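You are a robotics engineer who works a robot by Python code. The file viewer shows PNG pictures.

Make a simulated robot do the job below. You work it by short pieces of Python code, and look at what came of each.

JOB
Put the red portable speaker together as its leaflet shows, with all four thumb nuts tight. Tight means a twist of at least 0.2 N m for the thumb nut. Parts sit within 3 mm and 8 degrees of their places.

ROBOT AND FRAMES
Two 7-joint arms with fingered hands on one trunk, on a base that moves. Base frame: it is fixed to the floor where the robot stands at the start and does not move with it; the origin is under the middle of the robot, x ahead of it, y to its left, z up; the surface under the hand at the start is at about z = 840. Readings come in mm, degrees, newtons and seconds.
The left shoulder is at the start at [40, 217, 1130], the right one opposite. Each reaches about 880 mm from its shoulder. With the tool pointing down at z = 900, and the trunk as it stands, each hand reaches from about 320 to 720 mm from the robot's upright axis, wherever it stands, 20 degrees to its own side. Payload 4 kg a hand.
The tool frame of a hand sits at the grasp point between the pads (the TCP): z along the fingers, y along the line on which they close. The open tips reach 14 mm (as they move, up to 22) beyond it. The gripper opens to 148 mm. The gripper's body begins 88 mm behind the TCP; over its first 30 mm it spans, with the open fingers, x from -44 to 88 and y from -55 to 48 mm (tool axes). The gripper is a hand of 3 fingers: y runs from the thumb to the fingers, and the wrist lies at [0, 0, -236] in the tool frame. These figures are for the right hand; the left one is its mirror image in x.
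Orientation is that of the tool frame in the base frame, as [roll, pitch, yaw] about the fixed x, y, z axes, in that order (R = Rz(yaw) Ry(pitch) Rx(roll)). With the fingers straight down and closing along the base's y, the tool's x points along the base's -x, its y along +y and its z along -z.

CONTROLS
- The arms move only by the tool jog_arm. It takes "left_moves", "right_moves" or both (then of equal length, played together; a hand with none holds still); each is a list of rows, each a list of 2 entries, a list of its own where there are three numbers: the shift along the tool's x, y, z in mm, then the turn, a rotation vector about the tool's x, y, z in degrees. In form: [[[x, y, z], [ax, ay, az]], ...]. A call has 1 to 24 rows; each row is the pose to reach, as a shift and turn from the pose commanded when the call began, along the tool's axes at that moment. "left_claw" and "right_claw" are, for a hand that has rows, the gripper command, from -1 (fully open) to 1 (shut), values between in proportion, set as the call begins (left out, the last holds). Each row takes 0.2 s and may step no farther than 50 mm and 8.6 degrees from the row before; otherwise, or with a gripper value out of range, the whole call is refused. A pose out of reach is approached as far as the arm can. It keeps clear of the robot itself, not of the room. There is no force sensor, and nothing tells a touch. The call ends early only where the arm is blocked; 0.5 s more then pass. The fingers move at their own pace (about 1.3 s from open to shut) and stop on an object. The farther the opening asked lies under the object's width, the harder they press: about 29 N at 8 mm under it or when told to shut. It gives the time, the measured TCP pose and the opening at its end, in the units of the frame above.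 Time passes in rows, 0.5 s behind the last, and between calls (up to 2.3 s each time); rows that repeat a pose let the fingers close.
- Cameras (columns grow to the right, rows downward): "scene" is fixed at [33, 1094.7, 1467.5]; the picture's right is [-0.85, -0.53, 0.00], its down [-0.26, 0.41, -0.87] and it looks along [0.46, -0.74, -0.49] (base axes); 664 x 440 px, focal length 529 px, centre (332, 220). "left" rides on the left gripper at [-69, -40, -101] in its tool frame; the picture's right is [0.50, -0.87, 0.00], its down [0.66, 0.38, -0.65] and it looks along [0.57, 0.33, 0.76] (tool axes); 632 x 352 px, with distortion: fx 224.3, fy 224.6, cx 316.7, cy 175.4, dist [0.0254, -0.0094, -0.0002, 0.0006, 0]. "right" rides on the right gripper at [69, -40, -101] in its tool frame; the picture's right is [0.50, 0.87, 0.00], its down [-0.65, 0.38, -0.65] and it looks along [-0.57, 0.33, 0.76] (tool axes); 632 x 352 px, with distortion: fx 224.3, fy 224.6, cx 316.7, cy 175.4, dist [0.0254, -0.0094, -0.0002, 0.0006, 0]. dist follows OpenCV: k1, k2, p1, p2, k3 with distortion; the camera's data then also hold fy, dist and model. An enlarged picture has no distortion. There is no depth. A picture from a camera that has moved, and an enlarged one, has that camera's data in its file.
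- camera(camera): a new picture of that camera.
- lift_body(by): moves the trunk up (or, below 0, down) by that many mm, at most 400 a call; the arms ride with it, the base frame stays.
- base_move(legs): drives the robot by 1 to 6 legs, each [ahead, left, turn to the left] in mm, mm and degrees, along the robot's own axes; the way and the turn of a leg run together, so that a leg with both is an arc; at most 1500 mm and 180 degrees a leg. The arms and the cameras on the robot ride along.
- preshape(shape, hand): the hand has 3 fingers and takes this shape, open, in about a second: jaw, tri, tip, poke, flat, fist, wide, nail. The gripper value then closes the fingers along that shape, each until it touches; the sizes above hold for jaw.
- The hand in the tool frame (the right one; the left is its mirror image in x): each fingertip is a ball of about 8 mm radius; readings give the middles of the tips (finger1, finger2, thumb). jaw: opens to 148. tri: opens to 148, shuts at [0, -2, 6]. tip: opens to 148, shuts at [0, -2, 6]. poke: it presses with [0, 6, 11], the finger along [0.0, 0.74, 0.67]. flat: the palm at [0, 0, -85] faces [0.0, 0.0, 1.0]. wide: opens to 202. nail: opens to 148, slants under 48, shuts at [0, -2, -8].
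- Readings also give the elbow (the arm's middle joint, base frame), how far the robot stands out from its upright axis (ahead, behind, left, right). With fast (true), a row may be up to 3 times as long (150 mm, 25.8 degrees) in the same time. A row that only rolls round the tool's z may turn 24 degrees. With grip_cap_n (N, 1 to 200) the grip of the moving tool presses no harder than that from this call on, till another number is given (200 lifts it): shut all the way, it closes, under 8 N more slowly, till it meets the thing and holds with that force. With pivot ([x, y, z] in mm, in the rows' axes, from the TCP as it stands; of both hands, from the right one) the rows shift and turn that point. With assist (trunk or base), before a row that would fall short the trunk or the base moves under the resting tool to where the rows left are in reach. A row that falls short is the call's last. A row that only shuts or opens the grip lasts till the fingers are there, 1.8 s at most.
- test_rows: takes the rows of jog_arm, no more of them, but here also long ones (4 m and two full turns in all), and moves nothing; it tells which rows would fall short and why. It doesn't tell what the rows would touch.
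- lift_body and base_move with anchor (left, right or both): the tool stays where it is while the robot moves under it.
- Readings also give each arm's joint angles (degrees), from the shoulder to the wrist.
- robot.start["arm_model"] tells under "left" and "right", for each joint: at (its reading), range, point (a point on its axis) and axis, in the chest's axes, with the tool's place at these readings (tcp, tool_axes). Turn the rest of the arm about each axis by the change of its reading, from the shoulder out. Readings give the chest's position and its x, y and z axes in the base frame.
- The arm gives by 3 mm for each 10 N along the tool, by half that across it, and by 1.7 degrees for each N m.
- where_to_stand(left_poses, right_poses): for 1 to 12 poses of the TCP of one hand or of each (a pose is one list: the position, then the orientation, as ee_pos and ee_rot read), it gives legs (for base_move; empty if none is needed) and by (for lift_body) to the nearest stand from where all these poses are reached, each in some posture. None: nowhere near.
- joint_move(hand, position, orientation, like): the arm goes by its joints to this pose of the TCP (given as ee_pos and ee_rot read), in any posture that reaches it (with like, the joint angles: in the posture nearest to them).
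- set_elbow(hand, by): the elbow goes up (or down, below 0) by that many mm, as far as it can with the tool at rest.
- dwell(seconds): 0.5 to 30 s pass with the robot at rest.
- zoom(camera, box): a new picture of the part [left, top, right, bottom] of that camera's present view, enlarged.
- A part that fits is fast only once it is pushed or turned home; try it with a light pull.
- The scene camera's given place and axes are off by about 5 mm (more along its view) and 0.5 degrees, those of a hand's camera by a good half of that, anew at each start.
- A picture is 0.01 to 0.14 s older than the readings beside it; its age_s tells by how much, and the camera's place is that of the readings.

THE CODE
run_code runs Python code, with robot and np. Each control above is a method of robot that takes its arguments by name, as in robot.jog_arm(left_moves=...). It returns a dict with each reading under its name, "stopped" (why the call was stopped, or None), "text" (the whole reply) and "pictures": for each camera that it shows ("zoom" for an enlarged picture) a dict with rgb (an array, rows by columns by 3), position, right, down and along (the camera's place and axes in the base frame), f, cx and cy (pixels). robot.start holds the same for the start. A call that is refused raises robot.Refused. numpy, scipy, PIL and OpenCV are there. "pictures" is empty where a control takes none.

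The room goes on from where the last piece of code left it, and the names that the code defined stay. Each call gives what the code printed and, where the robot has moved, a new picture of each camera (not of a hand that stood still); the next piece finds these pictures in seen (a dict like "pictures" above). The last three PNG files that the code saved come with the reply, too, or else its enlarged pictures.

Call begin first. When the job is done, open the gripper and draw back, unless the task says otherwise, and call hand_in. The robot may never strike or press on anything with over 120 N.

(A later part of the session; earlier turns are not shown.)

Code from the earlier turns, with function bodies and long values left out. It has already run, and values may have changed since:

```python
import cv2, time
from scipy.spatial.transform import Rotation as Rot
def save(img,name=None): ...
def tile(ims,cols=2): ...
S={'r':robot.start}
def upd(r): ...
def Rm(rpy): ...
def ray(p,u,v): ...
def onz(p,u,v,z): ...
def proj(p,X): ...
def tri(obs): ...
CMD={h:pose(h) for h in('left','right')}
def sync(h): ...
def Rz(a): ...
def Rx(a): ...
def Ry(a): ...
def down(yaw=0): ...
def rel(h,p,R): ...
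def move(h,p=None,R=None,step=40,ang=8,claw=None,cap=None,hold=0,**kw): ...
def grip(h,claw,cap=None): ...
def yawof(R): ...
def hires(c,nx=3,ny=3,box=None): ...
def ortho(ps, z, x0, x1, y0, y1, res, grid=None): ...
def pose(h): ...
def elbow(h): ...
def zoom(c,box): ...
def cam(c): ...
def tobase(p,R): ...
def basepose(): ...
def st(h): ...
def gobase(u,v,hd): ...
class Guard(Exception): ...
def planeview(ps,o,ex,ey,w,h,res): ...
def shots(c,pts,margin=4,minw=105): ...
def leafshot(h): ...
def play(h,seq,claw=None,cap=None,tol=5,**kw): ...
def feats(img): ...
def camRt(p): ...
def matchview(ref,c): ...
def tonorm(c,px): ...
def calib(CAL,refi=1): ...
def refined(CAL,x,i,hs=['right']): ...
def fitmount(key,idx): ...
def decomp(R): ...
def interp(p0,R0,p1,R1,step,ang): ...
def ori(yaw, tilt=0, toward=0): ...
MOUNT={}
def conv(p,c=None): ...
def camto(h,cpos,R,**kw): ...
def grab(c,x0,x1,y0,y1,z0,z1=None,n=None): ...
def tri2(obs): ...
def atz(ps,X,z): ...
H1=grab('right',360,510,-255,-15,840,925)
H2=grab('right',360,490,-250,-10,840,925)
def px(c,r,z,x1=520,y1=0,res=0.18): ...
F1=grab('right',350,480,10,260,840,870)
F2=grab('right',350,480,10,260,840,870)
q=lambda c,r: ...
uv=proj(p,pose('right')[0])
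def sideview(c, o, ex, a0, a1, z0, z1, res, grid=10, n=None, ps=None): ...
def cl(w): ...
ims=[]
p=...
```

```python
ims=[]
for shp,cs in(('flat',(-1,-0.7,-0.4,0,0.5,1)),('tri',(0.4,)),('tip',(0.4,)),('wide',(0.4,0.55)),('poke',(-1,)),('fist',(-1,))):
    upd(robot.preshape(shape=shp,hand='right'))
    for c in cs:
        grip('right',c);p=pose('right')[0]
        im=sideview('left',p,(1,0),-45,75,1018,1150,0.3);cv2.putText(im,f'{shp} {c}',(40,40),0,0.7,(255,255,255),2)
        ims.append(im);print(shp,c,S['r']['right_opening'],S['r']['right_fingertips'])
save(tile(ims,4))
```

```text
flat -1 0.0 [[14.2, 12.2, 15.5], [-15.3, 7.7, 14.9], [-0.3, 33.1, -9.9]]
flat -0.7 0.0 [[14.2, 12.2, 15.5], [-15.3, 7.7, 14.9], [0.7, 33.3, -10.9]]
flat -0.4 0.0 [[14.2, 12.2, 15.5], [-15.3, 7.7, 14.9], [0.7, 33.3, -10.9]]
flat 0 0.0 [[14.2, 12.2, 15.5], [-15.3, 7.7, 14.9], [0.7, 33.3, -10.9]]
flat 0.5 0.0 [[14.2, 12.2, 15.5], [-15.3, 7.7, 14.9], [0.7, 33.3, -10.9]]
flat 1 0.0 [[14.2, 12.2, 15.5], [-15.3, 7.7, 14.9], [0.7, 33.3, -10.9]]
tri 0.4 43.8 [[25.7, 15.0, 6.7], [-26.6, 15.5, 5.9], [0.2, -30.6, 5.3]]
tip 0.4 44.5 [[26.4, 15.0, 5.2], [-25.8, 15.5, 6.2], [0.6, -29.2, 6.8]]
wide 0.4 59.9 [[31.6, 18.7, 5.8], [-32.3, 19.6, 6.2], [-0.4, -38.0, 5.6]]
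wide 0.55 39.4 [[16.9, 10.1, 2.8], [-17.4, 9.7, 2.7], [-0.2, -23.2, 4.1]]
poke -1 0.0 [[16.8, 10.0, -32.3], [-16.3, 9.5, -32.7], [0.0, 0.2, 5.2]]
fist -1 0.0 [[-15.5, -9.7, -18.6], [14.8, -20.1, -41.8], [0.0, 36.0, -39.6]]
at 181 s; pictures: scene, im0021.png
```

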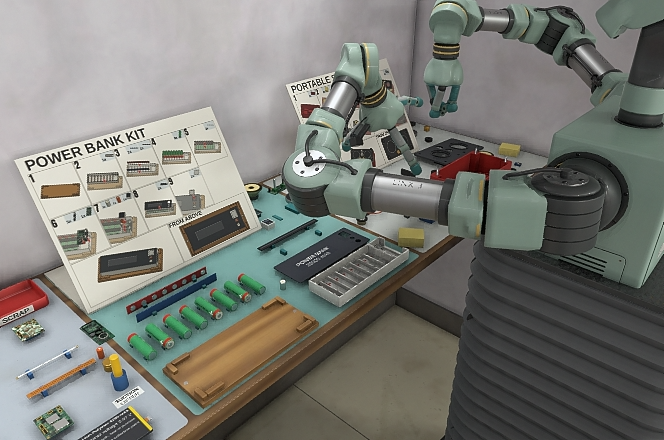

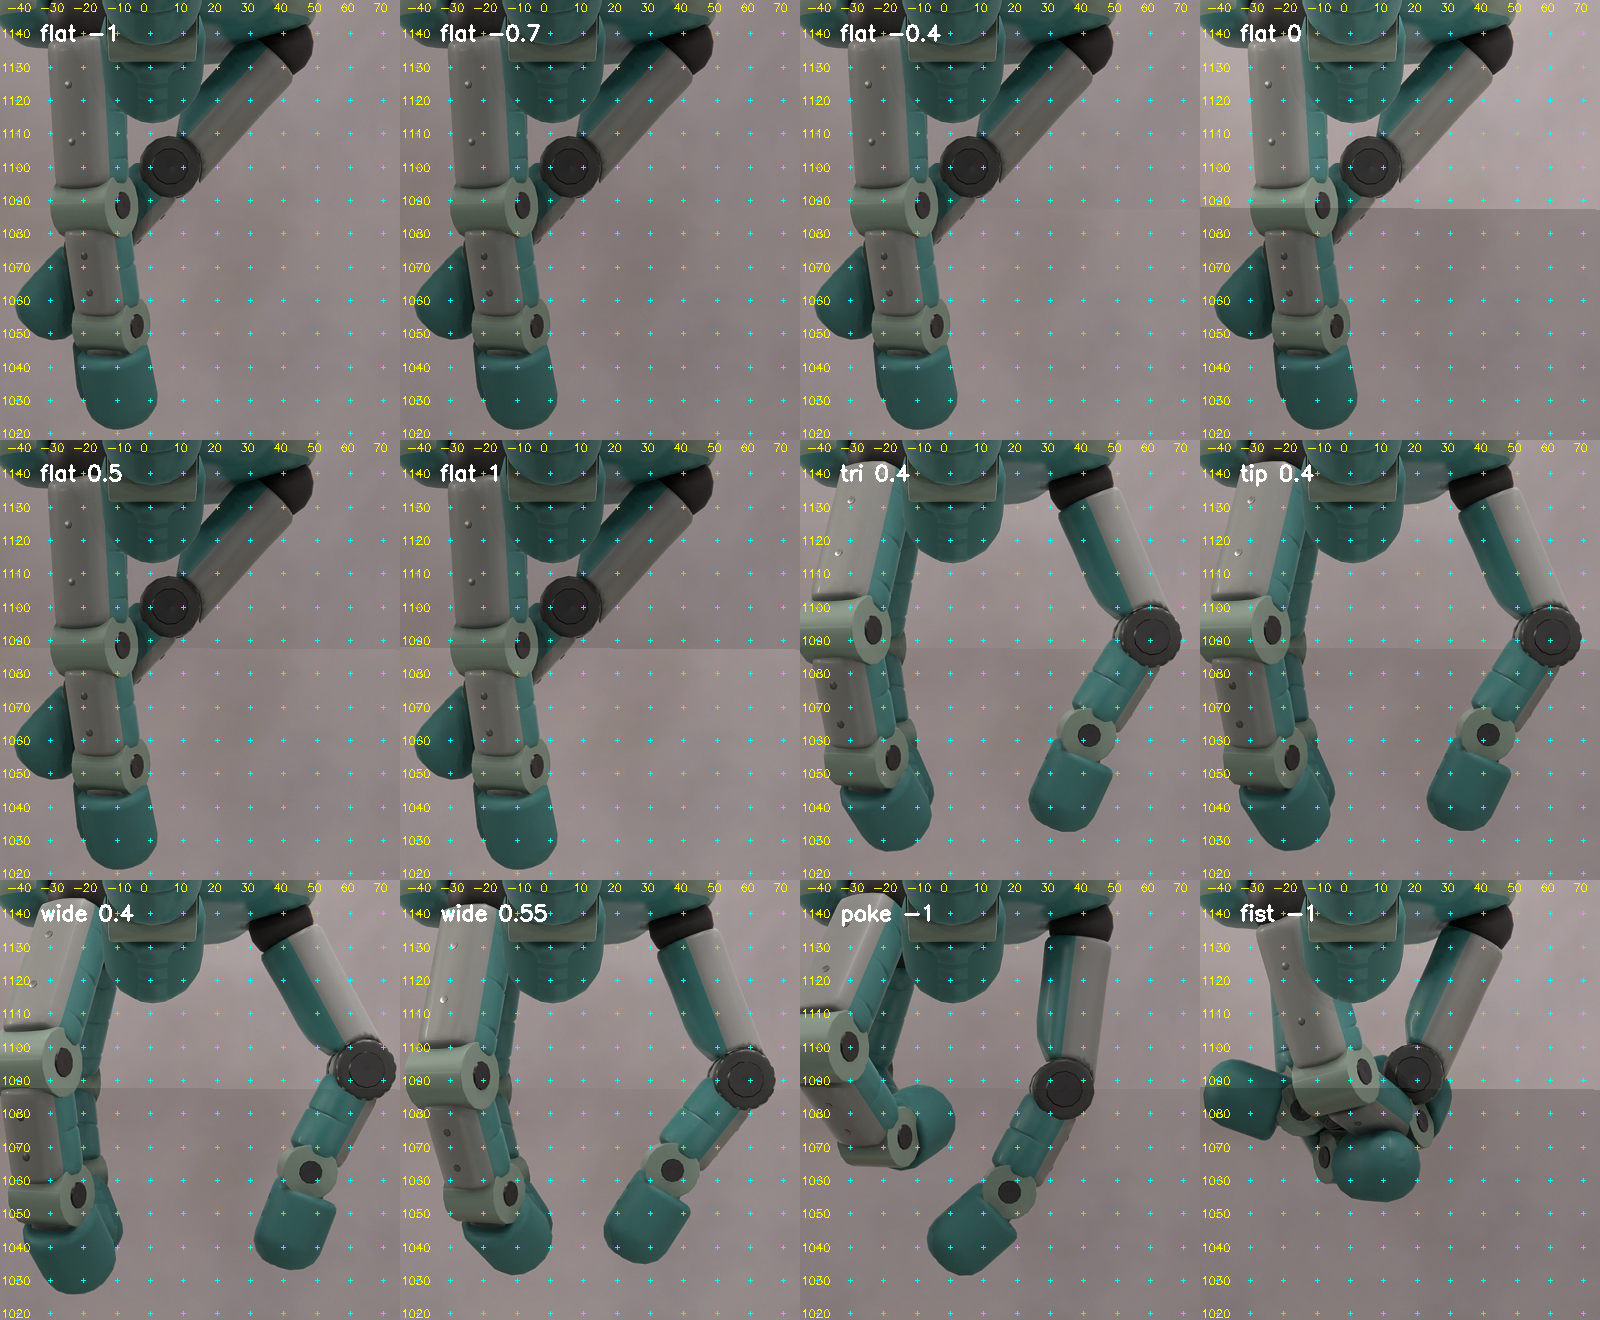

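```python
def est(h): return cam(h)['tool']
def fix(h,g=0.6):
    p,R=est(h);p0,R0=CMD[h]
    CMD[h]=(p0+g*(p-p0),Rot.from_rotvec(g*Rot.from_matrix(R@R0.T).as_rotvec()).as_matrix()@R0)
def goto(h,p,R=None,**kw):
    R=CMD[h][1] if R is None else R
    move(h,p,R,**kw);fix(h);move(h,p,R)
def tips(h):
    p,R=pose(h);return np.array([p+R@np.array(t) for t in S['r'][h+'_fingertips']])
def radii(h): return np.round([np.hypot(t[0],t[1]) for t in S['r'][h+'_fingertips']],1)
def test(h,p,R):
    r=robot.test_rows(**{h+'_moves':[rel(h,a,b) for a,b in interp(*CMD[h],np.array(p,float),R,400,60)]});return r['text']
camto('left',[480,470,1100],ori(120,30,-90))
upd(robot.preshape(shape='jaw',hand='right'))
move('right',[420,72,980],down(200),claw=cl(92))
move('right',[398,71.5,940],down(240))
move('right',[398,71.5,940],down(268));st('right')
print(test('right',[398,71.5,858],down(271.6)))
```

```text
right pos [397.76  72.47 941.4 ] yaw -91.9 err [-0.24  0.97  1.4 ] [0.11 0.3  0.1 ] open 92.1 j [110.6, 29.0, -104.4, 118.5, -103.8, 93.1, -120.0] elb [ 346. -201. 1230.]
every row is in reach
right fingertips at the last pose, as now bent (base frame): [[438.0, 45.0, 853.0], [424.0, -48.0, 853.0], [351.0, 11.0, 853.0]]
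at 191 s; pictures: scene, right, left
```

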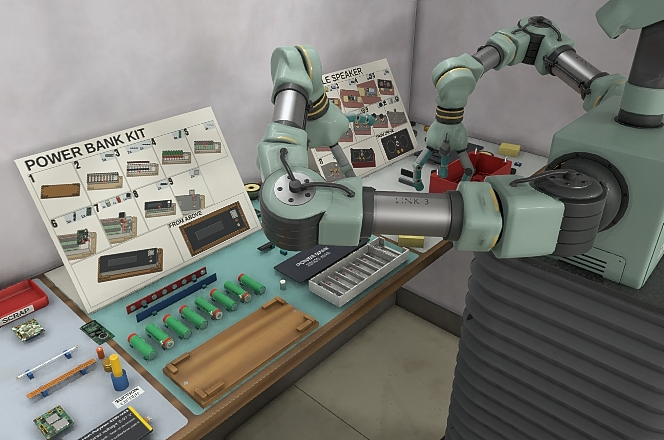

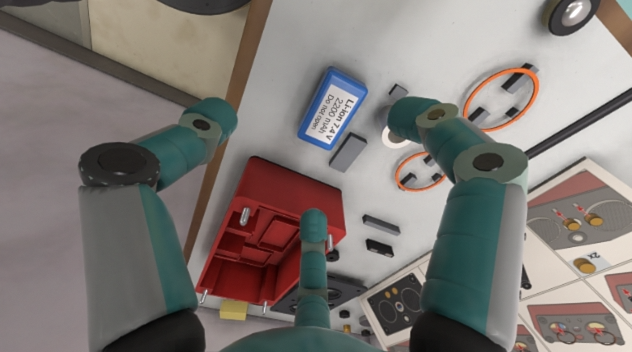

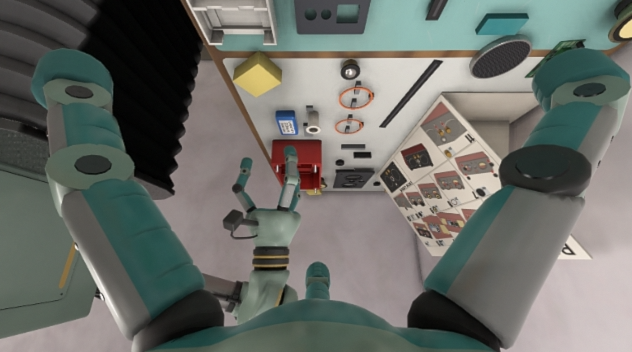

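```python
def interp(p0,R0,p1,R1,step,ang,h=None,dy=None):
    t0,y0=decomp(R0);t1,y1=decomp(R1)
    if dy is None:
        dy=(y1-y0+180)%360-180
        if h is not None:
            j=S['r'][h+'_joint angles'][6];s=-1 if h=='right' else 1
            if abs(j+s*dy)>170 and abs(dy)>25:
                alt=dy-360*np.sign(dy)
                if abs(j+s*alt)<abs(j+s*dy): dy=alt
    tot=abs(dy)+np.degrees(np.linalg.norm(t1-t0))
    n=int(max(1,np.ceil(np.linalg.norm(p1-p0)/step-1e-6),np.ceil(tot/ang-1e-6)))
    return [(p0+(p1-p0)*k/n,Rot.from_rotvec(t0+(t1-t0)*k/n).as_matrix()@down(y0+dy*k/n)) for k in range(1,n+1)]
def move(h,p=None,R=None,step=40,ang=8,claw=None,cap=None,hold=0,dy=None,**kw):
    p0,R0=CMD[h]
    p=p0 if p is None else np.array(p,float);R=R0 if R is None else R
    seq=interp(p0,R0,p,R,step,ang,h,dy)
    seq+= [seq[-1]]*hold
    return play(h,seq,claw,cap,**kw)
def shift(h,d,**kw): return move(h,CMD[h][0]+np.array(d,float),**kw)
goto('right',[398,71.4,885],down(271.6),step=25);st('right')
V=grab('right',385,440,30,115,840,860)
a=ortho(V,858.1,380,450,25,120,0.15,10)
goto('right',[398,71.4,858.5],step=10);st('right')
b=cam('right')['rgb']
save(tile([a,b]))
```

```text
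right pos [396.82  72.61 886.1 ] yaw -88.7 err [-1.18  1.21  1.1 ] [ 0.09  0.3  -0.3 ] open 92.1 j [104.7, 28.3, -108.0, 119.6, -109.7, 88.3, -118.9] elb [ 356. -197. 1196.]
WARN err [ 1.13  2.53 10.6 ]
WARN err [ 1.35  2.98 11.  ]
right pos [399.35  74.38 869.5 ] yaw -88.3 err [ 1.35  2.98 11.  ] [ 2.15 -1.84  0.07] open 90.6 j [102.3, 29.4, -108.4, 120.6, -113.3, 85.1, -116.8] elb [ 358. -202. 1184.]
at 195 s; pictures: scene, right, im0022.png
```

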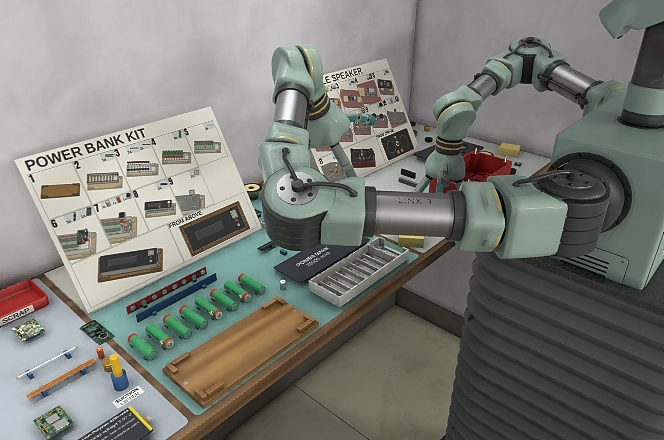

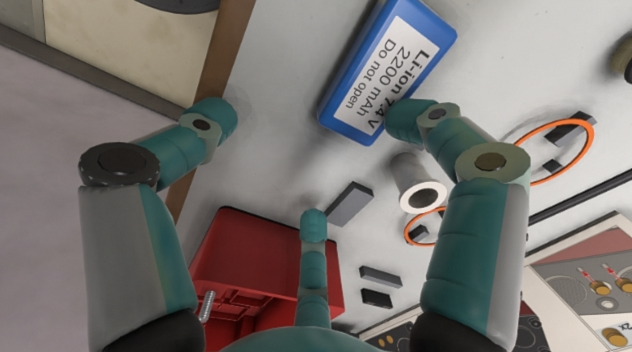

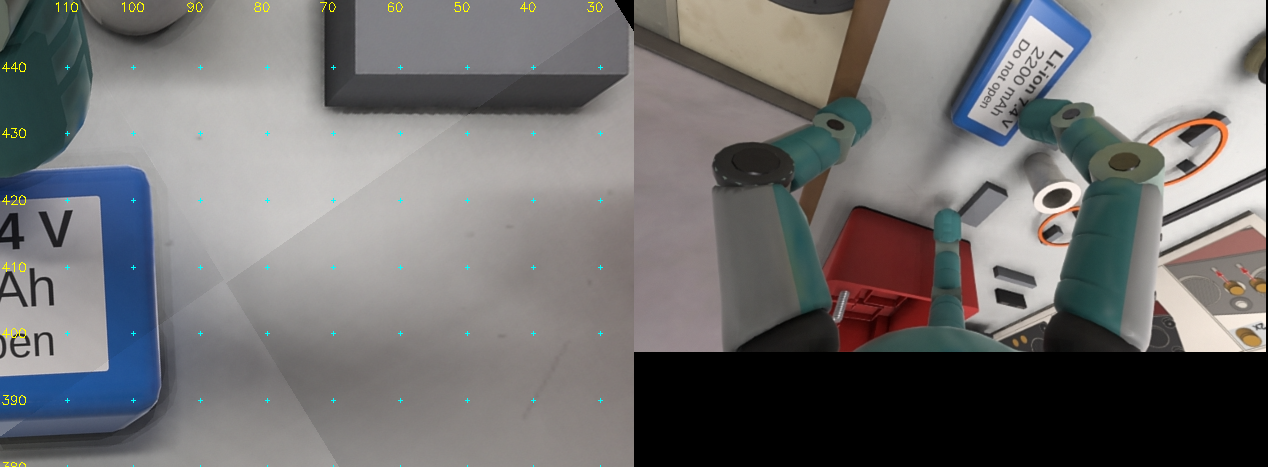

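```python
print(CMD['right'][0],tips('right'))
sync('right')
move('right',[398,72,940],down(270),step=15);st('right')
pl=cam('left');pr=cam('right')
print('left cam, old pixel',onz(pl,287,122,858),'tube',onz(pl,313,128,876))
print('right cam, old pixel',onz(pr,333,105,858))
V=grab('right',360,500,0,220,840,860)
save(ortho(V,858.1,340,520,-20,260,0.3,10))
save(zoom('left',[220,40,380,130])['rgb'])
```

```text
[398.   71.4 858.5] [[424.22 121.05 867.25]
 [428.52  28.04 862.78]
 [345.78  73.47 861.84]]
WARN err [  1.78   2.25 -16.4 ]
right pos [399.78  74.25 923.6 ] yaw -89.8 err [  1.78   2.25 -16.4 ] [-3.3   2.59  0.13] open 93.4 j [109.6, 26.0, -107.0, 115.8, -103.4, 94.2, -123.4] elb [ 352. -181. 1225.]
left cam, old pixel [416.31  92.85 858.  ] tube [467.06 100.63 876.  ]
right cam, old pixel [403.68  87.14 858.  ]
at 197 s; pictures: scene, right, im0023.png, im0024.png
```

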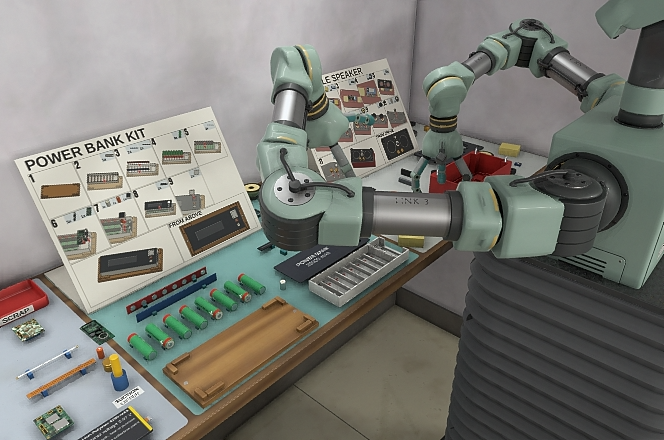

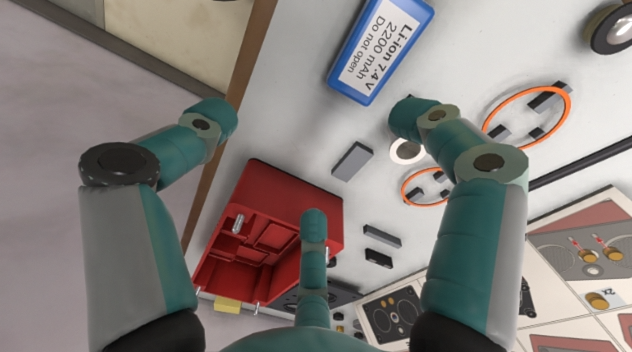

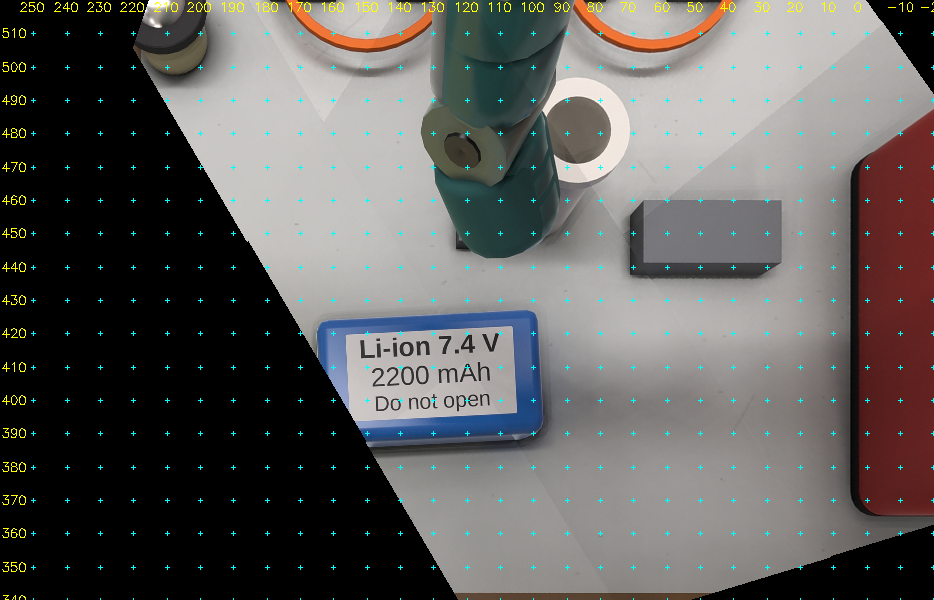

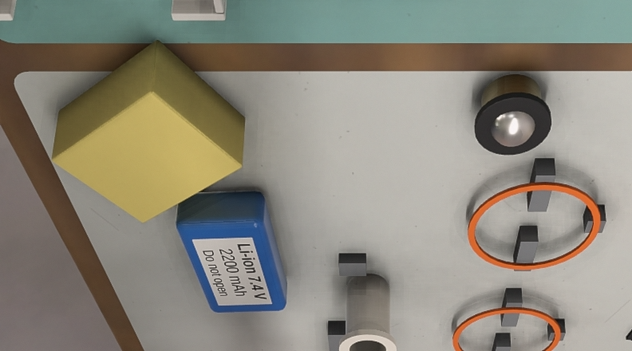

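```python
sync('right')
def fix(h,g=0.6,lim=3.5):
    p,R=est(h);p0,R0=CMD[h]
    if np.linalg.norm(p-p0)>lim: st(h);raise Guard('large error, not fixing')
    CMD[h]=(p0+g*(p-p0),Rot.from_rotvec(g*Rot.from_matrix(R@R0.T).as_rotvec()).as_matrix()@R0)
def descend(h,z,step=4,lim=2.2,p=None):
    # go down in small steps, stop when the hand is held up
    p0,R=CMD[h];p1=np.array([p0[0],p0[1],z]) if p is None else np.array(p,float)
    e0=est(h)[0]-p0;n=int(np.ceil(np.linalg.norm(p1-p0)/step-1e-6));log=[]
    for k in range(1,n+1):
        move(h,p0+(p1-p0)*k/n,R);pe,Re=est(h);e=pe-CMD[h][0]-e0;log.append((round(float(CMD[h][0][2]),1),round(float(e[2]),1)))
        if e[2]>lim: print('contact',log,e,Rot.from_matrix(Re@R.T).as_rotvec(degrees=True));return False
    print('descended',log);return True
goto('right',[393,130,930],down(272));st('right')
upd(robot.dwell(seconds=2))
goto('right',[393,130,890],down(272),step=15);st('right')
V=grab('right',380,440,90,175,840,860)
save(ortho(V,858.1,370,450,80,190,0.12,10))
```

```text
right pos [392.08 129.45 930.8 ] yaw -88.2 err [-0.92 -0.55  0.8 ] [-0.29 -0.21 -0.2 ] open 93.4 j [108.6, 19.7, -103.1, 115.3, -104.4, 91.8, -116.9] elb [ 368. -143. 1224.]
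right pos [393.1  129.43 889.7 ] yaw -87.7 err [ 0.1  -0.57 -0.3 ] [0.5  0.02 0.3 ] open 93.4 j [104.3, 19.8, -105.6, 116.2, -108.5, 88.2, -114.6] elb [ 374. -144. 1199.]
at 202 s; pictures: scene, right, im0025.png
```

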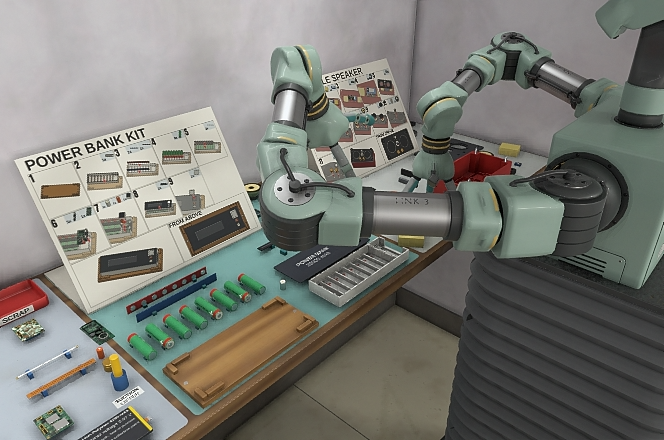

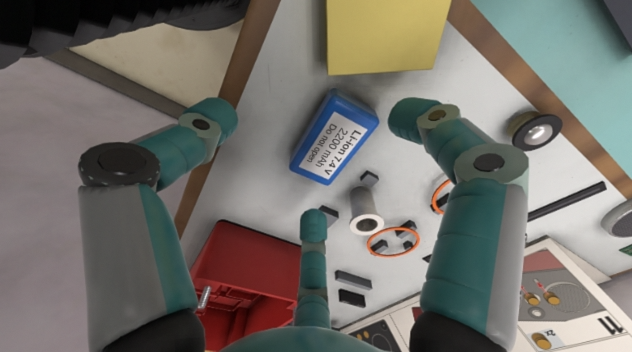

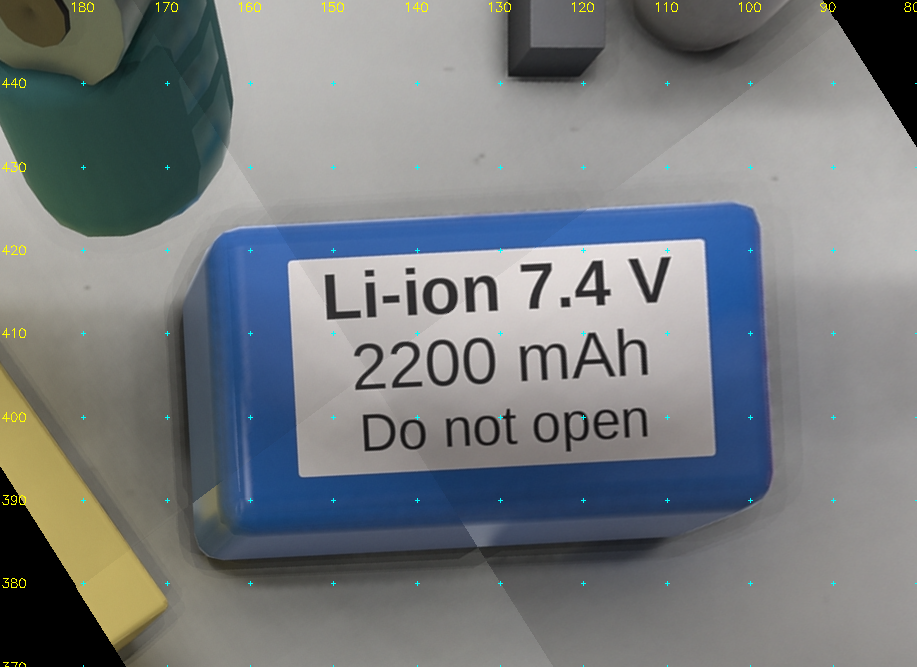

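```python
goto('right',[391.4,129.0,885],down(273))
ok=descend('right',858.5,step=6)
if ok:
    grip('right',cl(76),cap=8);print(radii('right'),S['r']['right_opening'])
    grip('right',cl(50),cap=8);print(radii('right'),S['r']['right_opening'])
    st('right')
```

```text
descended [(879.7, -0.1), (874.4, -1.2), (869.1, -0.3), (863.8, -1.5), (858.5, -0.7)]
[47. 47. 45.] 76.3
[43.6 44.3 33.7] 65.9
right pos [391.75 127.87 857.9 ] yaw -87.2 err [ 0.35 -1.13 -0.6 ] [ 0.09  0.1  -0.2 ] open 65.9 j [101.0, 19.2, -108.0, 116.0, -111.8, 86.0, -113.1] elb [ 380. -138. 1178.]
at 213 s; pictures: scene, right
```

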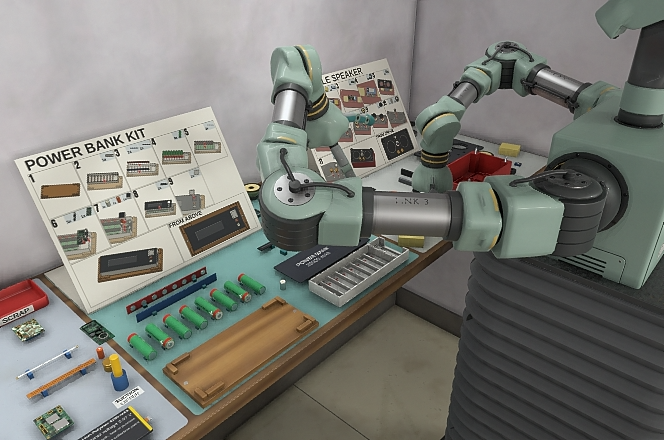

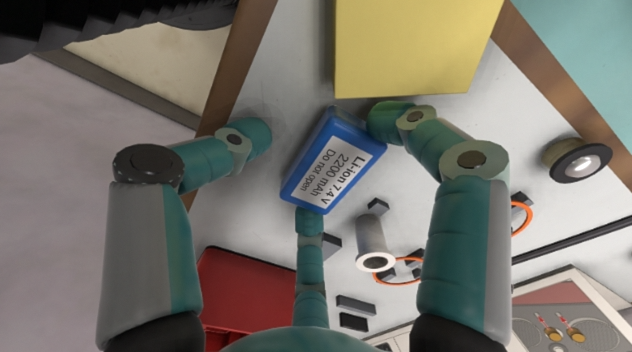

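```python
for w in (35,24,14):
    grip('right',cl(w),cap=8);print(w,S['r']['right_fingertips'],S['r']['right_opening'])
V=grab('right',380,440,90,175,840,860)
save(ortho(V,858.1,350,450,70,190,0.15,10))
```

```text
35 [[39.0, 19.6, 5.9], [-40.0, 19.0, 5.7], [0.0, -33.3, 5.6]] 64.9
24 [[38.6, 18.6, 5.5], [-40.6, 18.7, 6.3], [0.4, -35.0, 5.2]] 65.2
14 [[38.6, 18.6, 5.5], [-40.7, 17.9, 4.6], [0.4, -35.0, 5.2]] 65.6
at 232 s; pictures: scene, im0026.png
```

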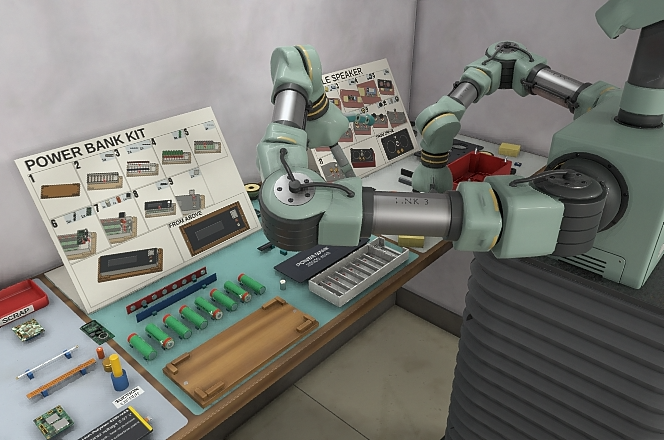

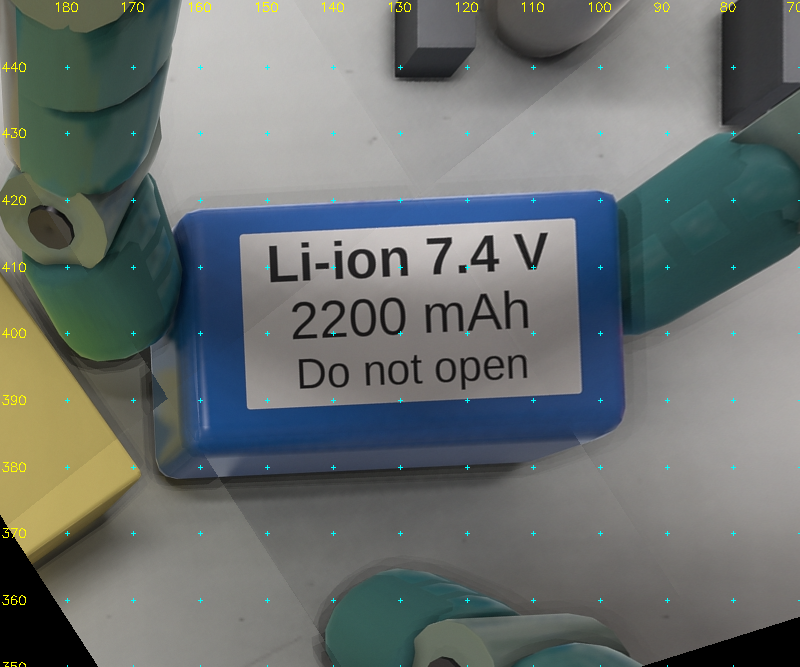

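```python
def label(h,z,cen,half=(30,45),res=0.12,thr=None):
    V=grab(h,cen[0]-half[0],cen[0]+half[0],cen[1]-half[1],cen[1]+half[1],z)
    return V,ortho(V,z,cen[0]-half[0],cen[0]+half[0],cen[1]-half[1],cen[1]+half[1],res,10)
p0=CMD['right'][0].copy()
shift('right',[0,0,10],step=5)
V,a=label('right',868.1,(403,128),res=0.15)
move('right',p0+[10,-1,10],down(270.3),step=5)
move('right',p0+[10,-1,0.5],step=3)
grip('right',cl(92))
move('right',p0+[10,-1,60],step=15)
V,b=label('right',858.1,(413,127),res=0.15)
save(tile([a,b]))
```

```text
at 241 s; pictures: scene, right, im0027.png
```

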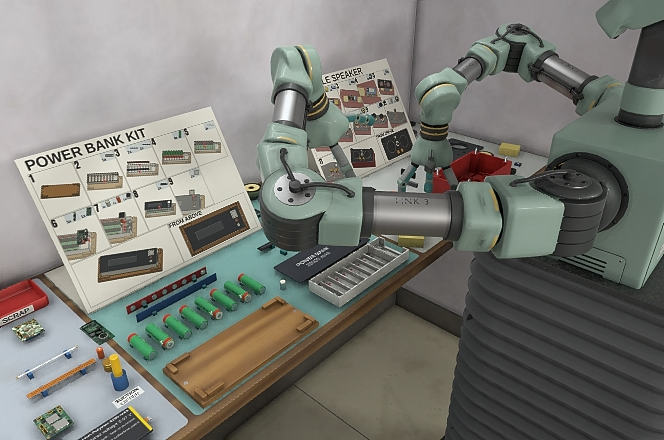

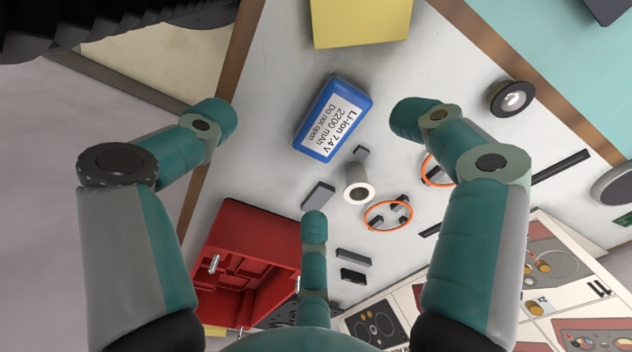

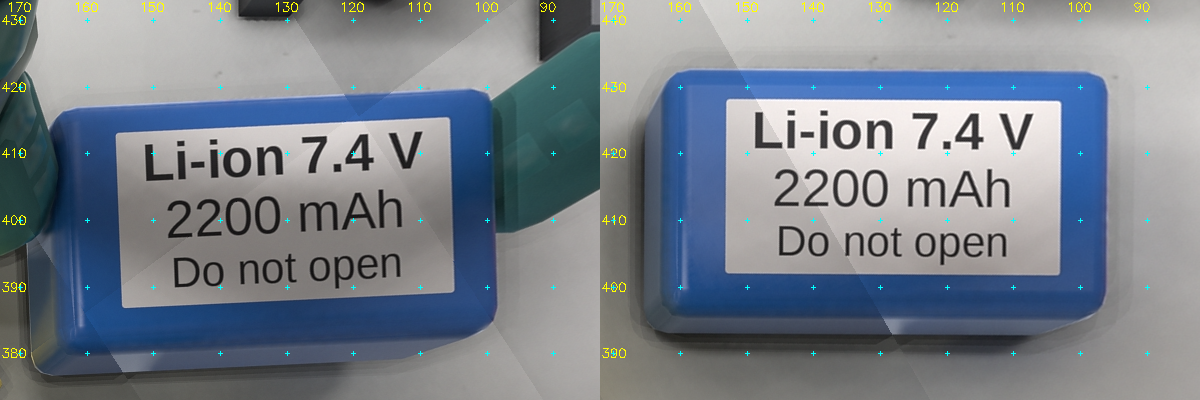

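```python
move('right',[439.6,128,960],claw=cl(90))
move('right',[439.6,128,960],down(90),dy=-180.3)
goto('right',[439.6,128,900],down(89.7),step=20);st('right')
V,a=label('right',858.1,(415,127),res=0.15);save(a)
```

```text
right pos [439.68 126.67 899.7 ] yaw 89.5 err [ 0.08 -1.33 -0.3 ] [ 0.2  0.1 -0.2] open 90.4 j [95.3, 20.7, -92.4, 105.8, -119.4, 106.5, 51.5] elb [ 381. -149. 1144.]
at 250 s; pictures: scene, right, im0028.png
```

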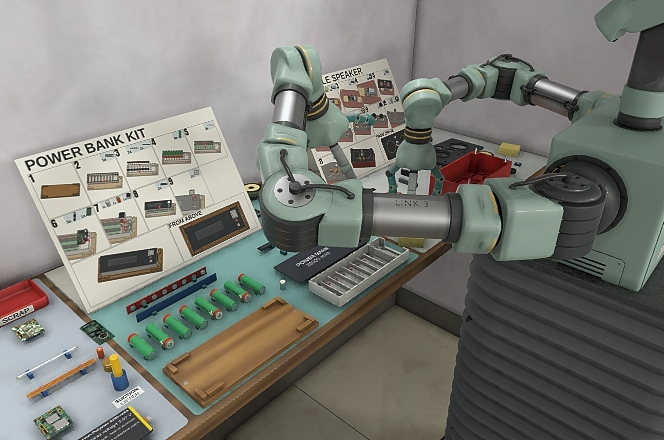

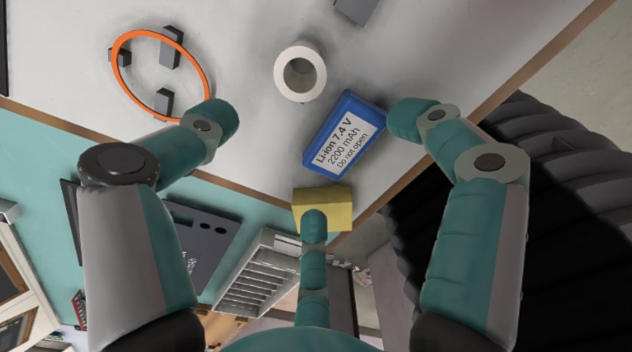

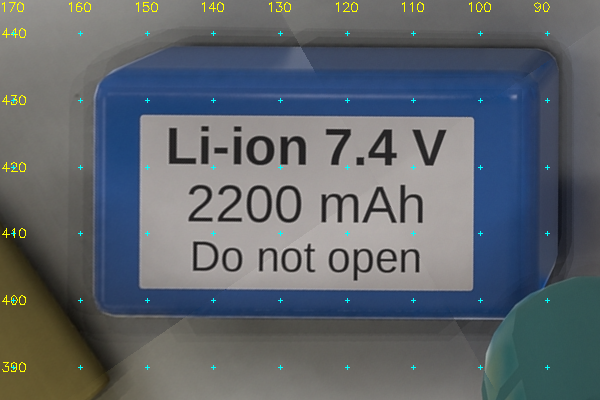

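```python
move('right',[439.4,127.2,880])
ok=descend('right',858.5,step=6)
if ok:
    grip('right',cl(76),cap=8);grip('right',cl(50),cap=8);print(S['r']['right_fingertips'],S['r']['right_opening'])
    Va,a=label('right',858.1,(417,127),res=0.15);ta=Va[0]['tool']
    shift('right',[0,0,15],step=5)
    shift('right',[0,0,65],step=20)
    Vb,b=label('right',938.1,(417,127),res=0.15);tb=Vb[0]['tool'];print(ta[0],tb[0],S['r']['right_fingertips'])
    save(tile([a,b]))
camto('left',[445,250,1090],ori(120,25,-90));st('left')
```

```text
descended [(874.6, -0.6), (869.2, -2.0), (863.9, -1.7), (858.5, -0.9)]
[[40.1, 19.2, 5.6], [-40.5, 19.3, 5.0], [0.1, -35.4, 5.3]] 65.8
[440.15 127.87 857.57] [440.06 127.51 937.43] [[40.1, 19.2, 5.6], [-40.5, 19.3, 5.0], [0.1, -35.4, 5.3]]
TEXT: ['left hand out of reach, approached as far as the arm can: row 4 (row 4: the arm would meet the other arm; short by 27.0 mm and 1.0 degrees)']
left pos [ 459.26  228.72 1038.9 ] yaw 124.6 err [ 14.8  100.77   8.5 ] [-3.22  0.27  1.26] open 201.0 j [89.5, 33.8, -63.0, 104.7, -109.9, 107.6, 71.0] elb [ 349.  566. 1127.]
Traceback (most recent call last):
  File "code32", line 10, in <module>
    camto('left',[445,250,1090],ori(120,25,-90));st('left')
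    ~~~~~^^^^^^^^^^^^^^^^^^^^^^^^^^^^^^^^^^^^^^^
  File "code18", line 11, in camto
    def camto(h,cpos,R,**kw): move(h,np.array(cpos)-R@MOUNT[h][0],R,**kw)
                              ~~~~^^^^^^^^^^^^^^^^^^^^^^^^^^^^^^^^^^^^^^^
  File "code25", line 18, in move
    return play(h,seq,claw,cap,**kw)
  File "code13", line 25, in play
    st(h);sync(h); raise Guard('fell short')
                   ^^^^^^^^^^^^^^^^^^^^^^^^^
Guard: fell short
at 266 s; pictures: scene, right, left, im0029.png
```

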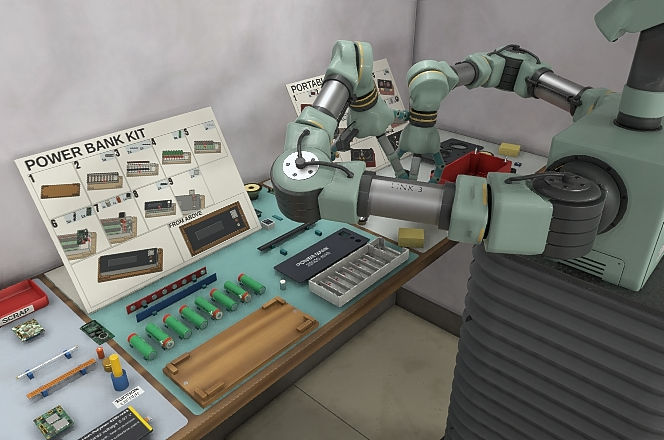

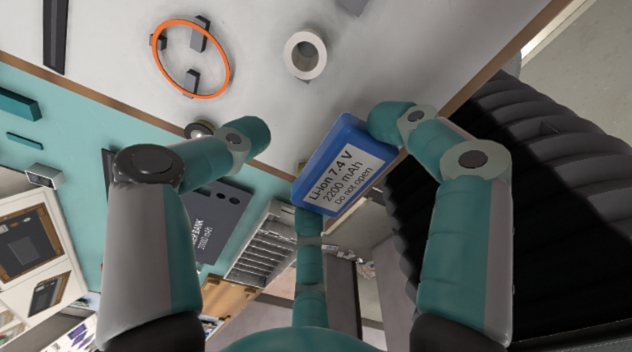

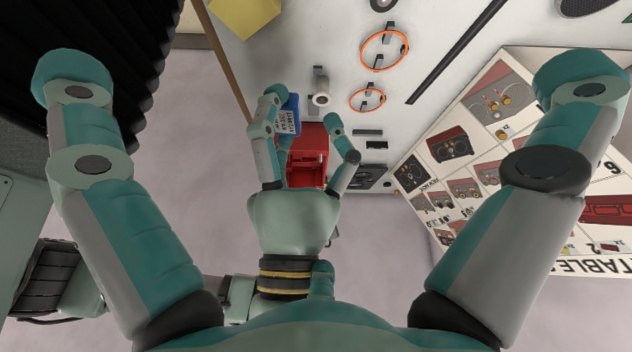

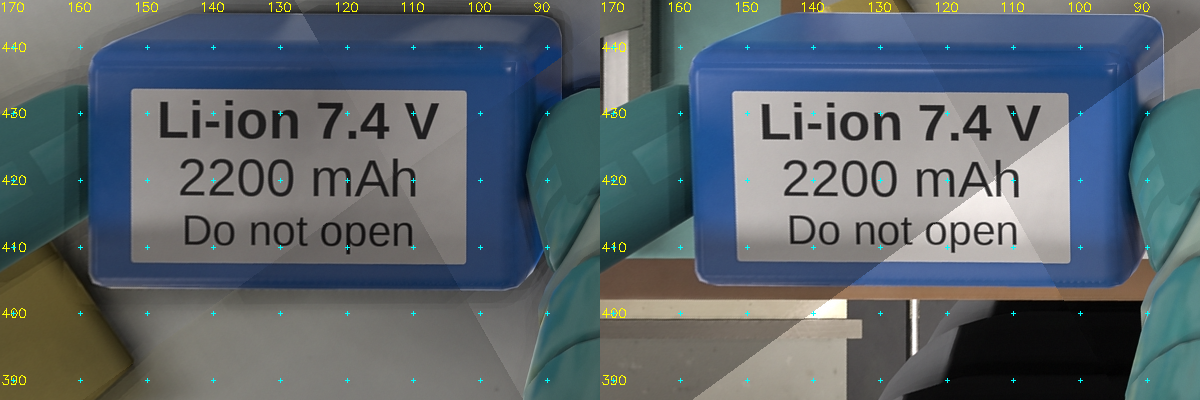

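```python
move('right',[440,127,965],step=20)
goto('right',[463,-128.4,965],down(89.9),step=30);st('right')
camto('left',[443,130,1100],ori(120,10,-90));st('left')
goto('right',[463,-128.4,925],step=15);st('right')
V=grab('right',400,480,-180,-80,850,925)
t=V[0]['tool'][0];print(t)
save(tile([ortho(V,850.8,400,490,-190,-70,0.17,10),ortho(V,t[2]+0.5,400,490,-190,-70,0.17,10)]))
```

```text
right pos [ 462.74 -128.5   964.9 ] yaw 90.2 err [-0.26 -0.1  -0.1 ] [ 0.1 -0.2  0.3] open 65.7 j [108.8, 53.7, -100.0, 105.2, -114.9, 112.1, 13.9] elb [ 259. -324. 1189.]
WARN err [-4.82  1.3  -3.24]
left pos [ 437.64   28.83 1007.6 ] yaw 119.6 err [-4.82  1.3  -3.24] [-0.08 -0.77 -0.68] open 201.0 j [99.7, -2.4, -78.5, 83.0, -118.4, 112.0, 79.8] elb [ 389.  342. 1180.]
right pos [ 462.29 -128.78  925.4 ] yaw 89.9 err [-0.71 -0.38  0.4 ] [-0.1  0.   0. ] open 65.3 j [103.8, 54.1, -100.2, 106.5, -116.7, 107.8, 17.2] elb [ 263. -327. 1165.]
[ 462.13 -128.89  925.22]
at 280 s; pictures: scene, right, left, im0030.png
```

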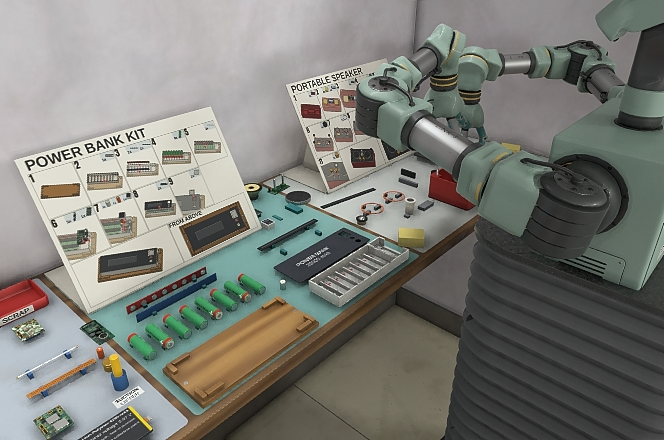

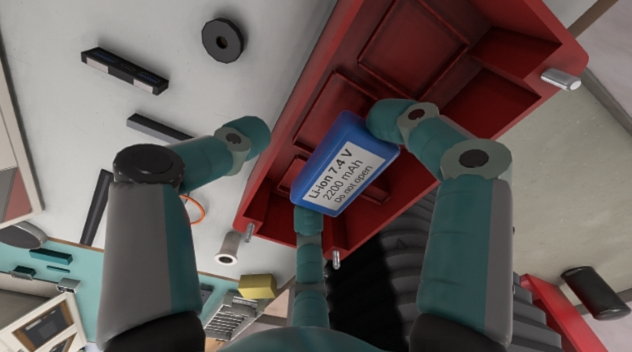

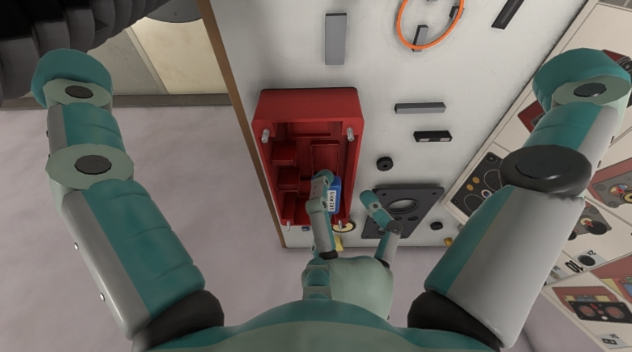

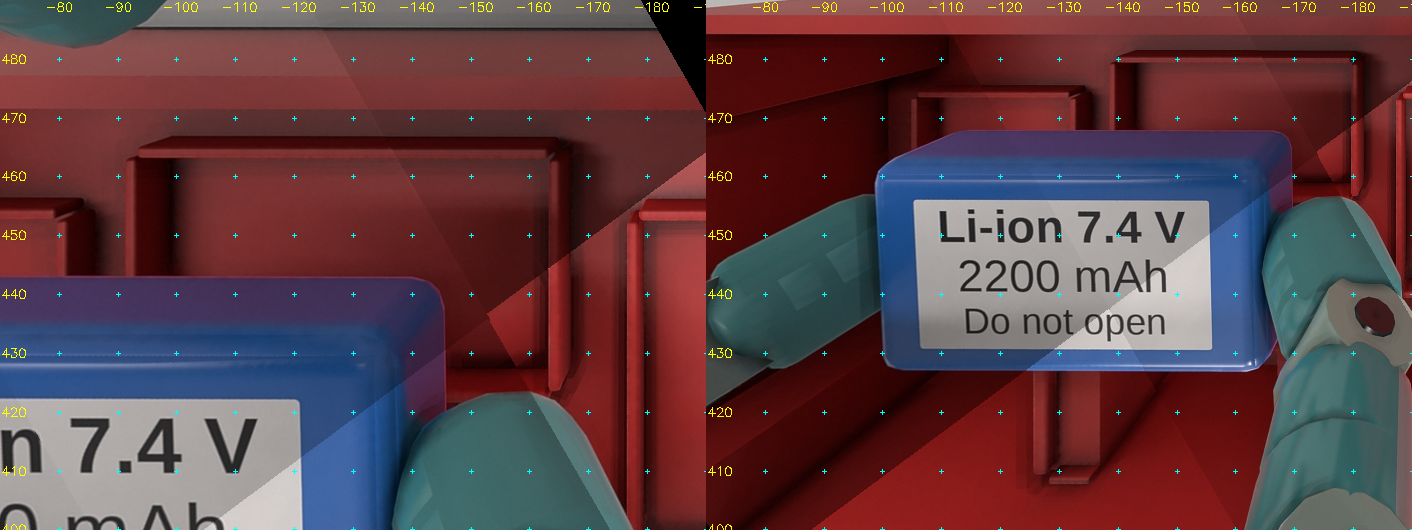

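```python
sync('left')
move('right',[464,-127.5,925]);move('right',[464,-127.5,876],step=12);st('right')
V=grab('right',415,470,-170,-88,845,880)
t=V[0]['tool'][0];print(t)
a=tile([ortho(V,850.8,410,480,-180,-80,0.14,10),ortho(V,t[2]-1.3,410,480,-180,-80,0.14,10)])
b=sideview('left',(443,-94),(1,0),-45,65,835,905,0.15)
save(a);save(b)
```

```text
right pos [ 464.99 -127.39  876.9 ] yaw 90.0 err [0.99 0.11 0.9 ] [-0.1 -0.1  0.1] open 65.3 j [97.4, 54.1, -100.4, 107.0, -119.1, 102.1, 20.7] elb [ 265. -325. 1140.]
[ 464.95 -127.6   876.16]
at 287 s; pictures: scene, right, im0031.png, im0032.png
```

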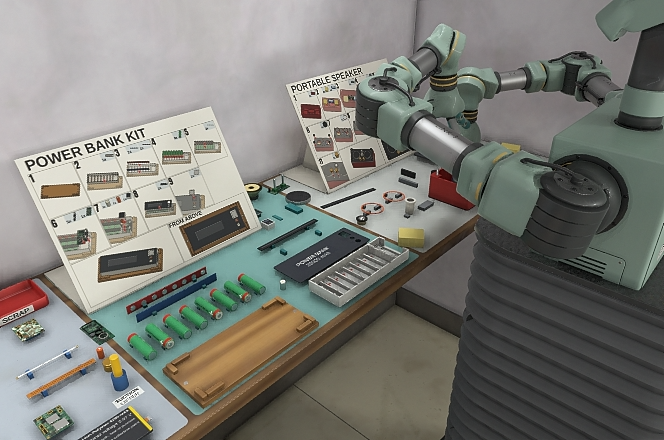

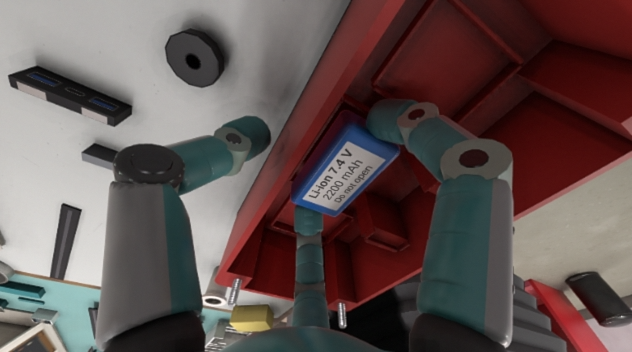

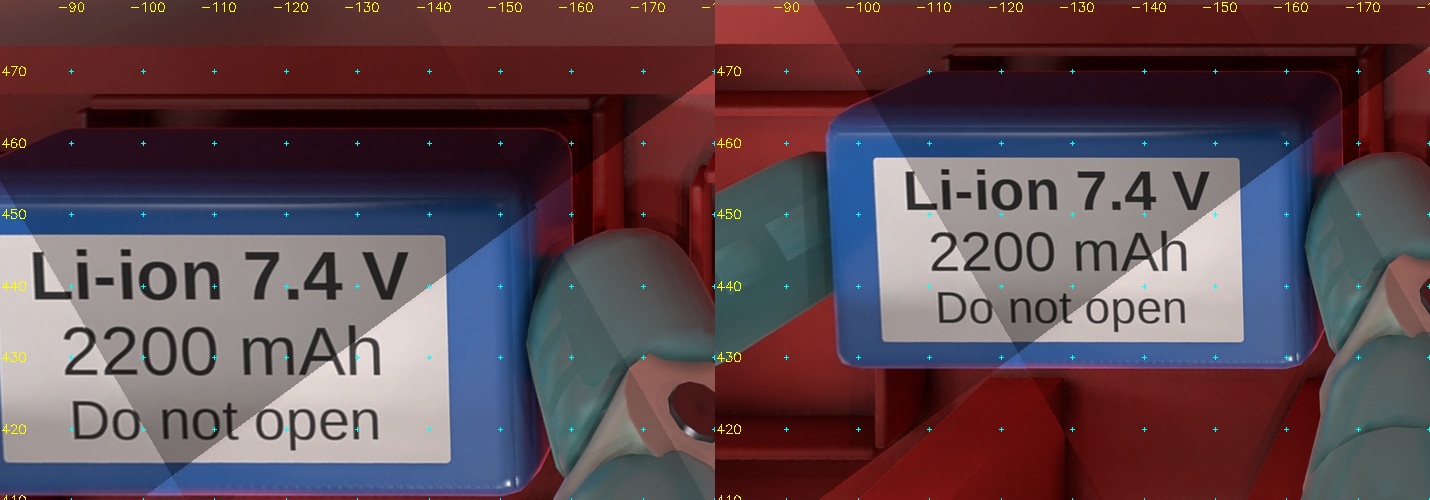

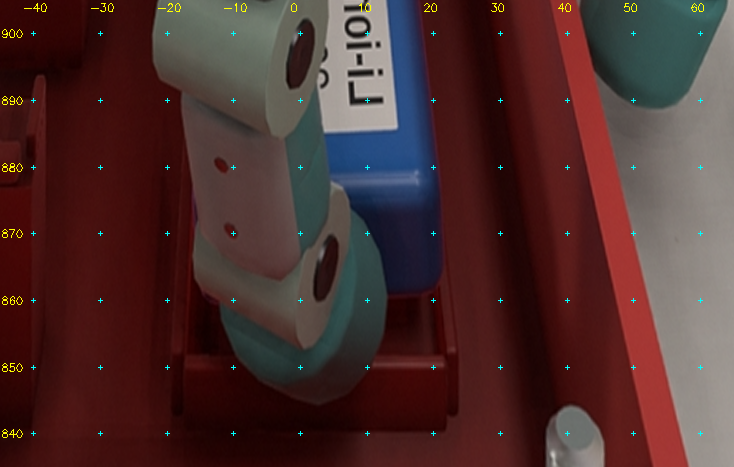

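```python
ok=descend('right',865.5,step=2.2,lim=1.8)
b=sideview('left',(443,-94),(1,0),-45,65,835,905,0.15)
st('right');save(b)
```

```text
contact [(873.9, 0.3), (871.8, 0.4), (869.7, -0.1), (867.6, 0.5), (865.5, 2.3)] [-0.99  0.71  2.28] [-0.06  0.03  0.06]
right pos [ 464.41 -126.99  868.5 ] yaw 90.0 err [0.41 0.51 3.  ] [-0.1  0.   0.1] open 66.0 j [96.3, 54.1, -100.4, 106.8, -119.5, 101.1, 21.0] elb [ 268. -324. 1136.]
at 293 s; pictures: scene, right, im0033.png
```

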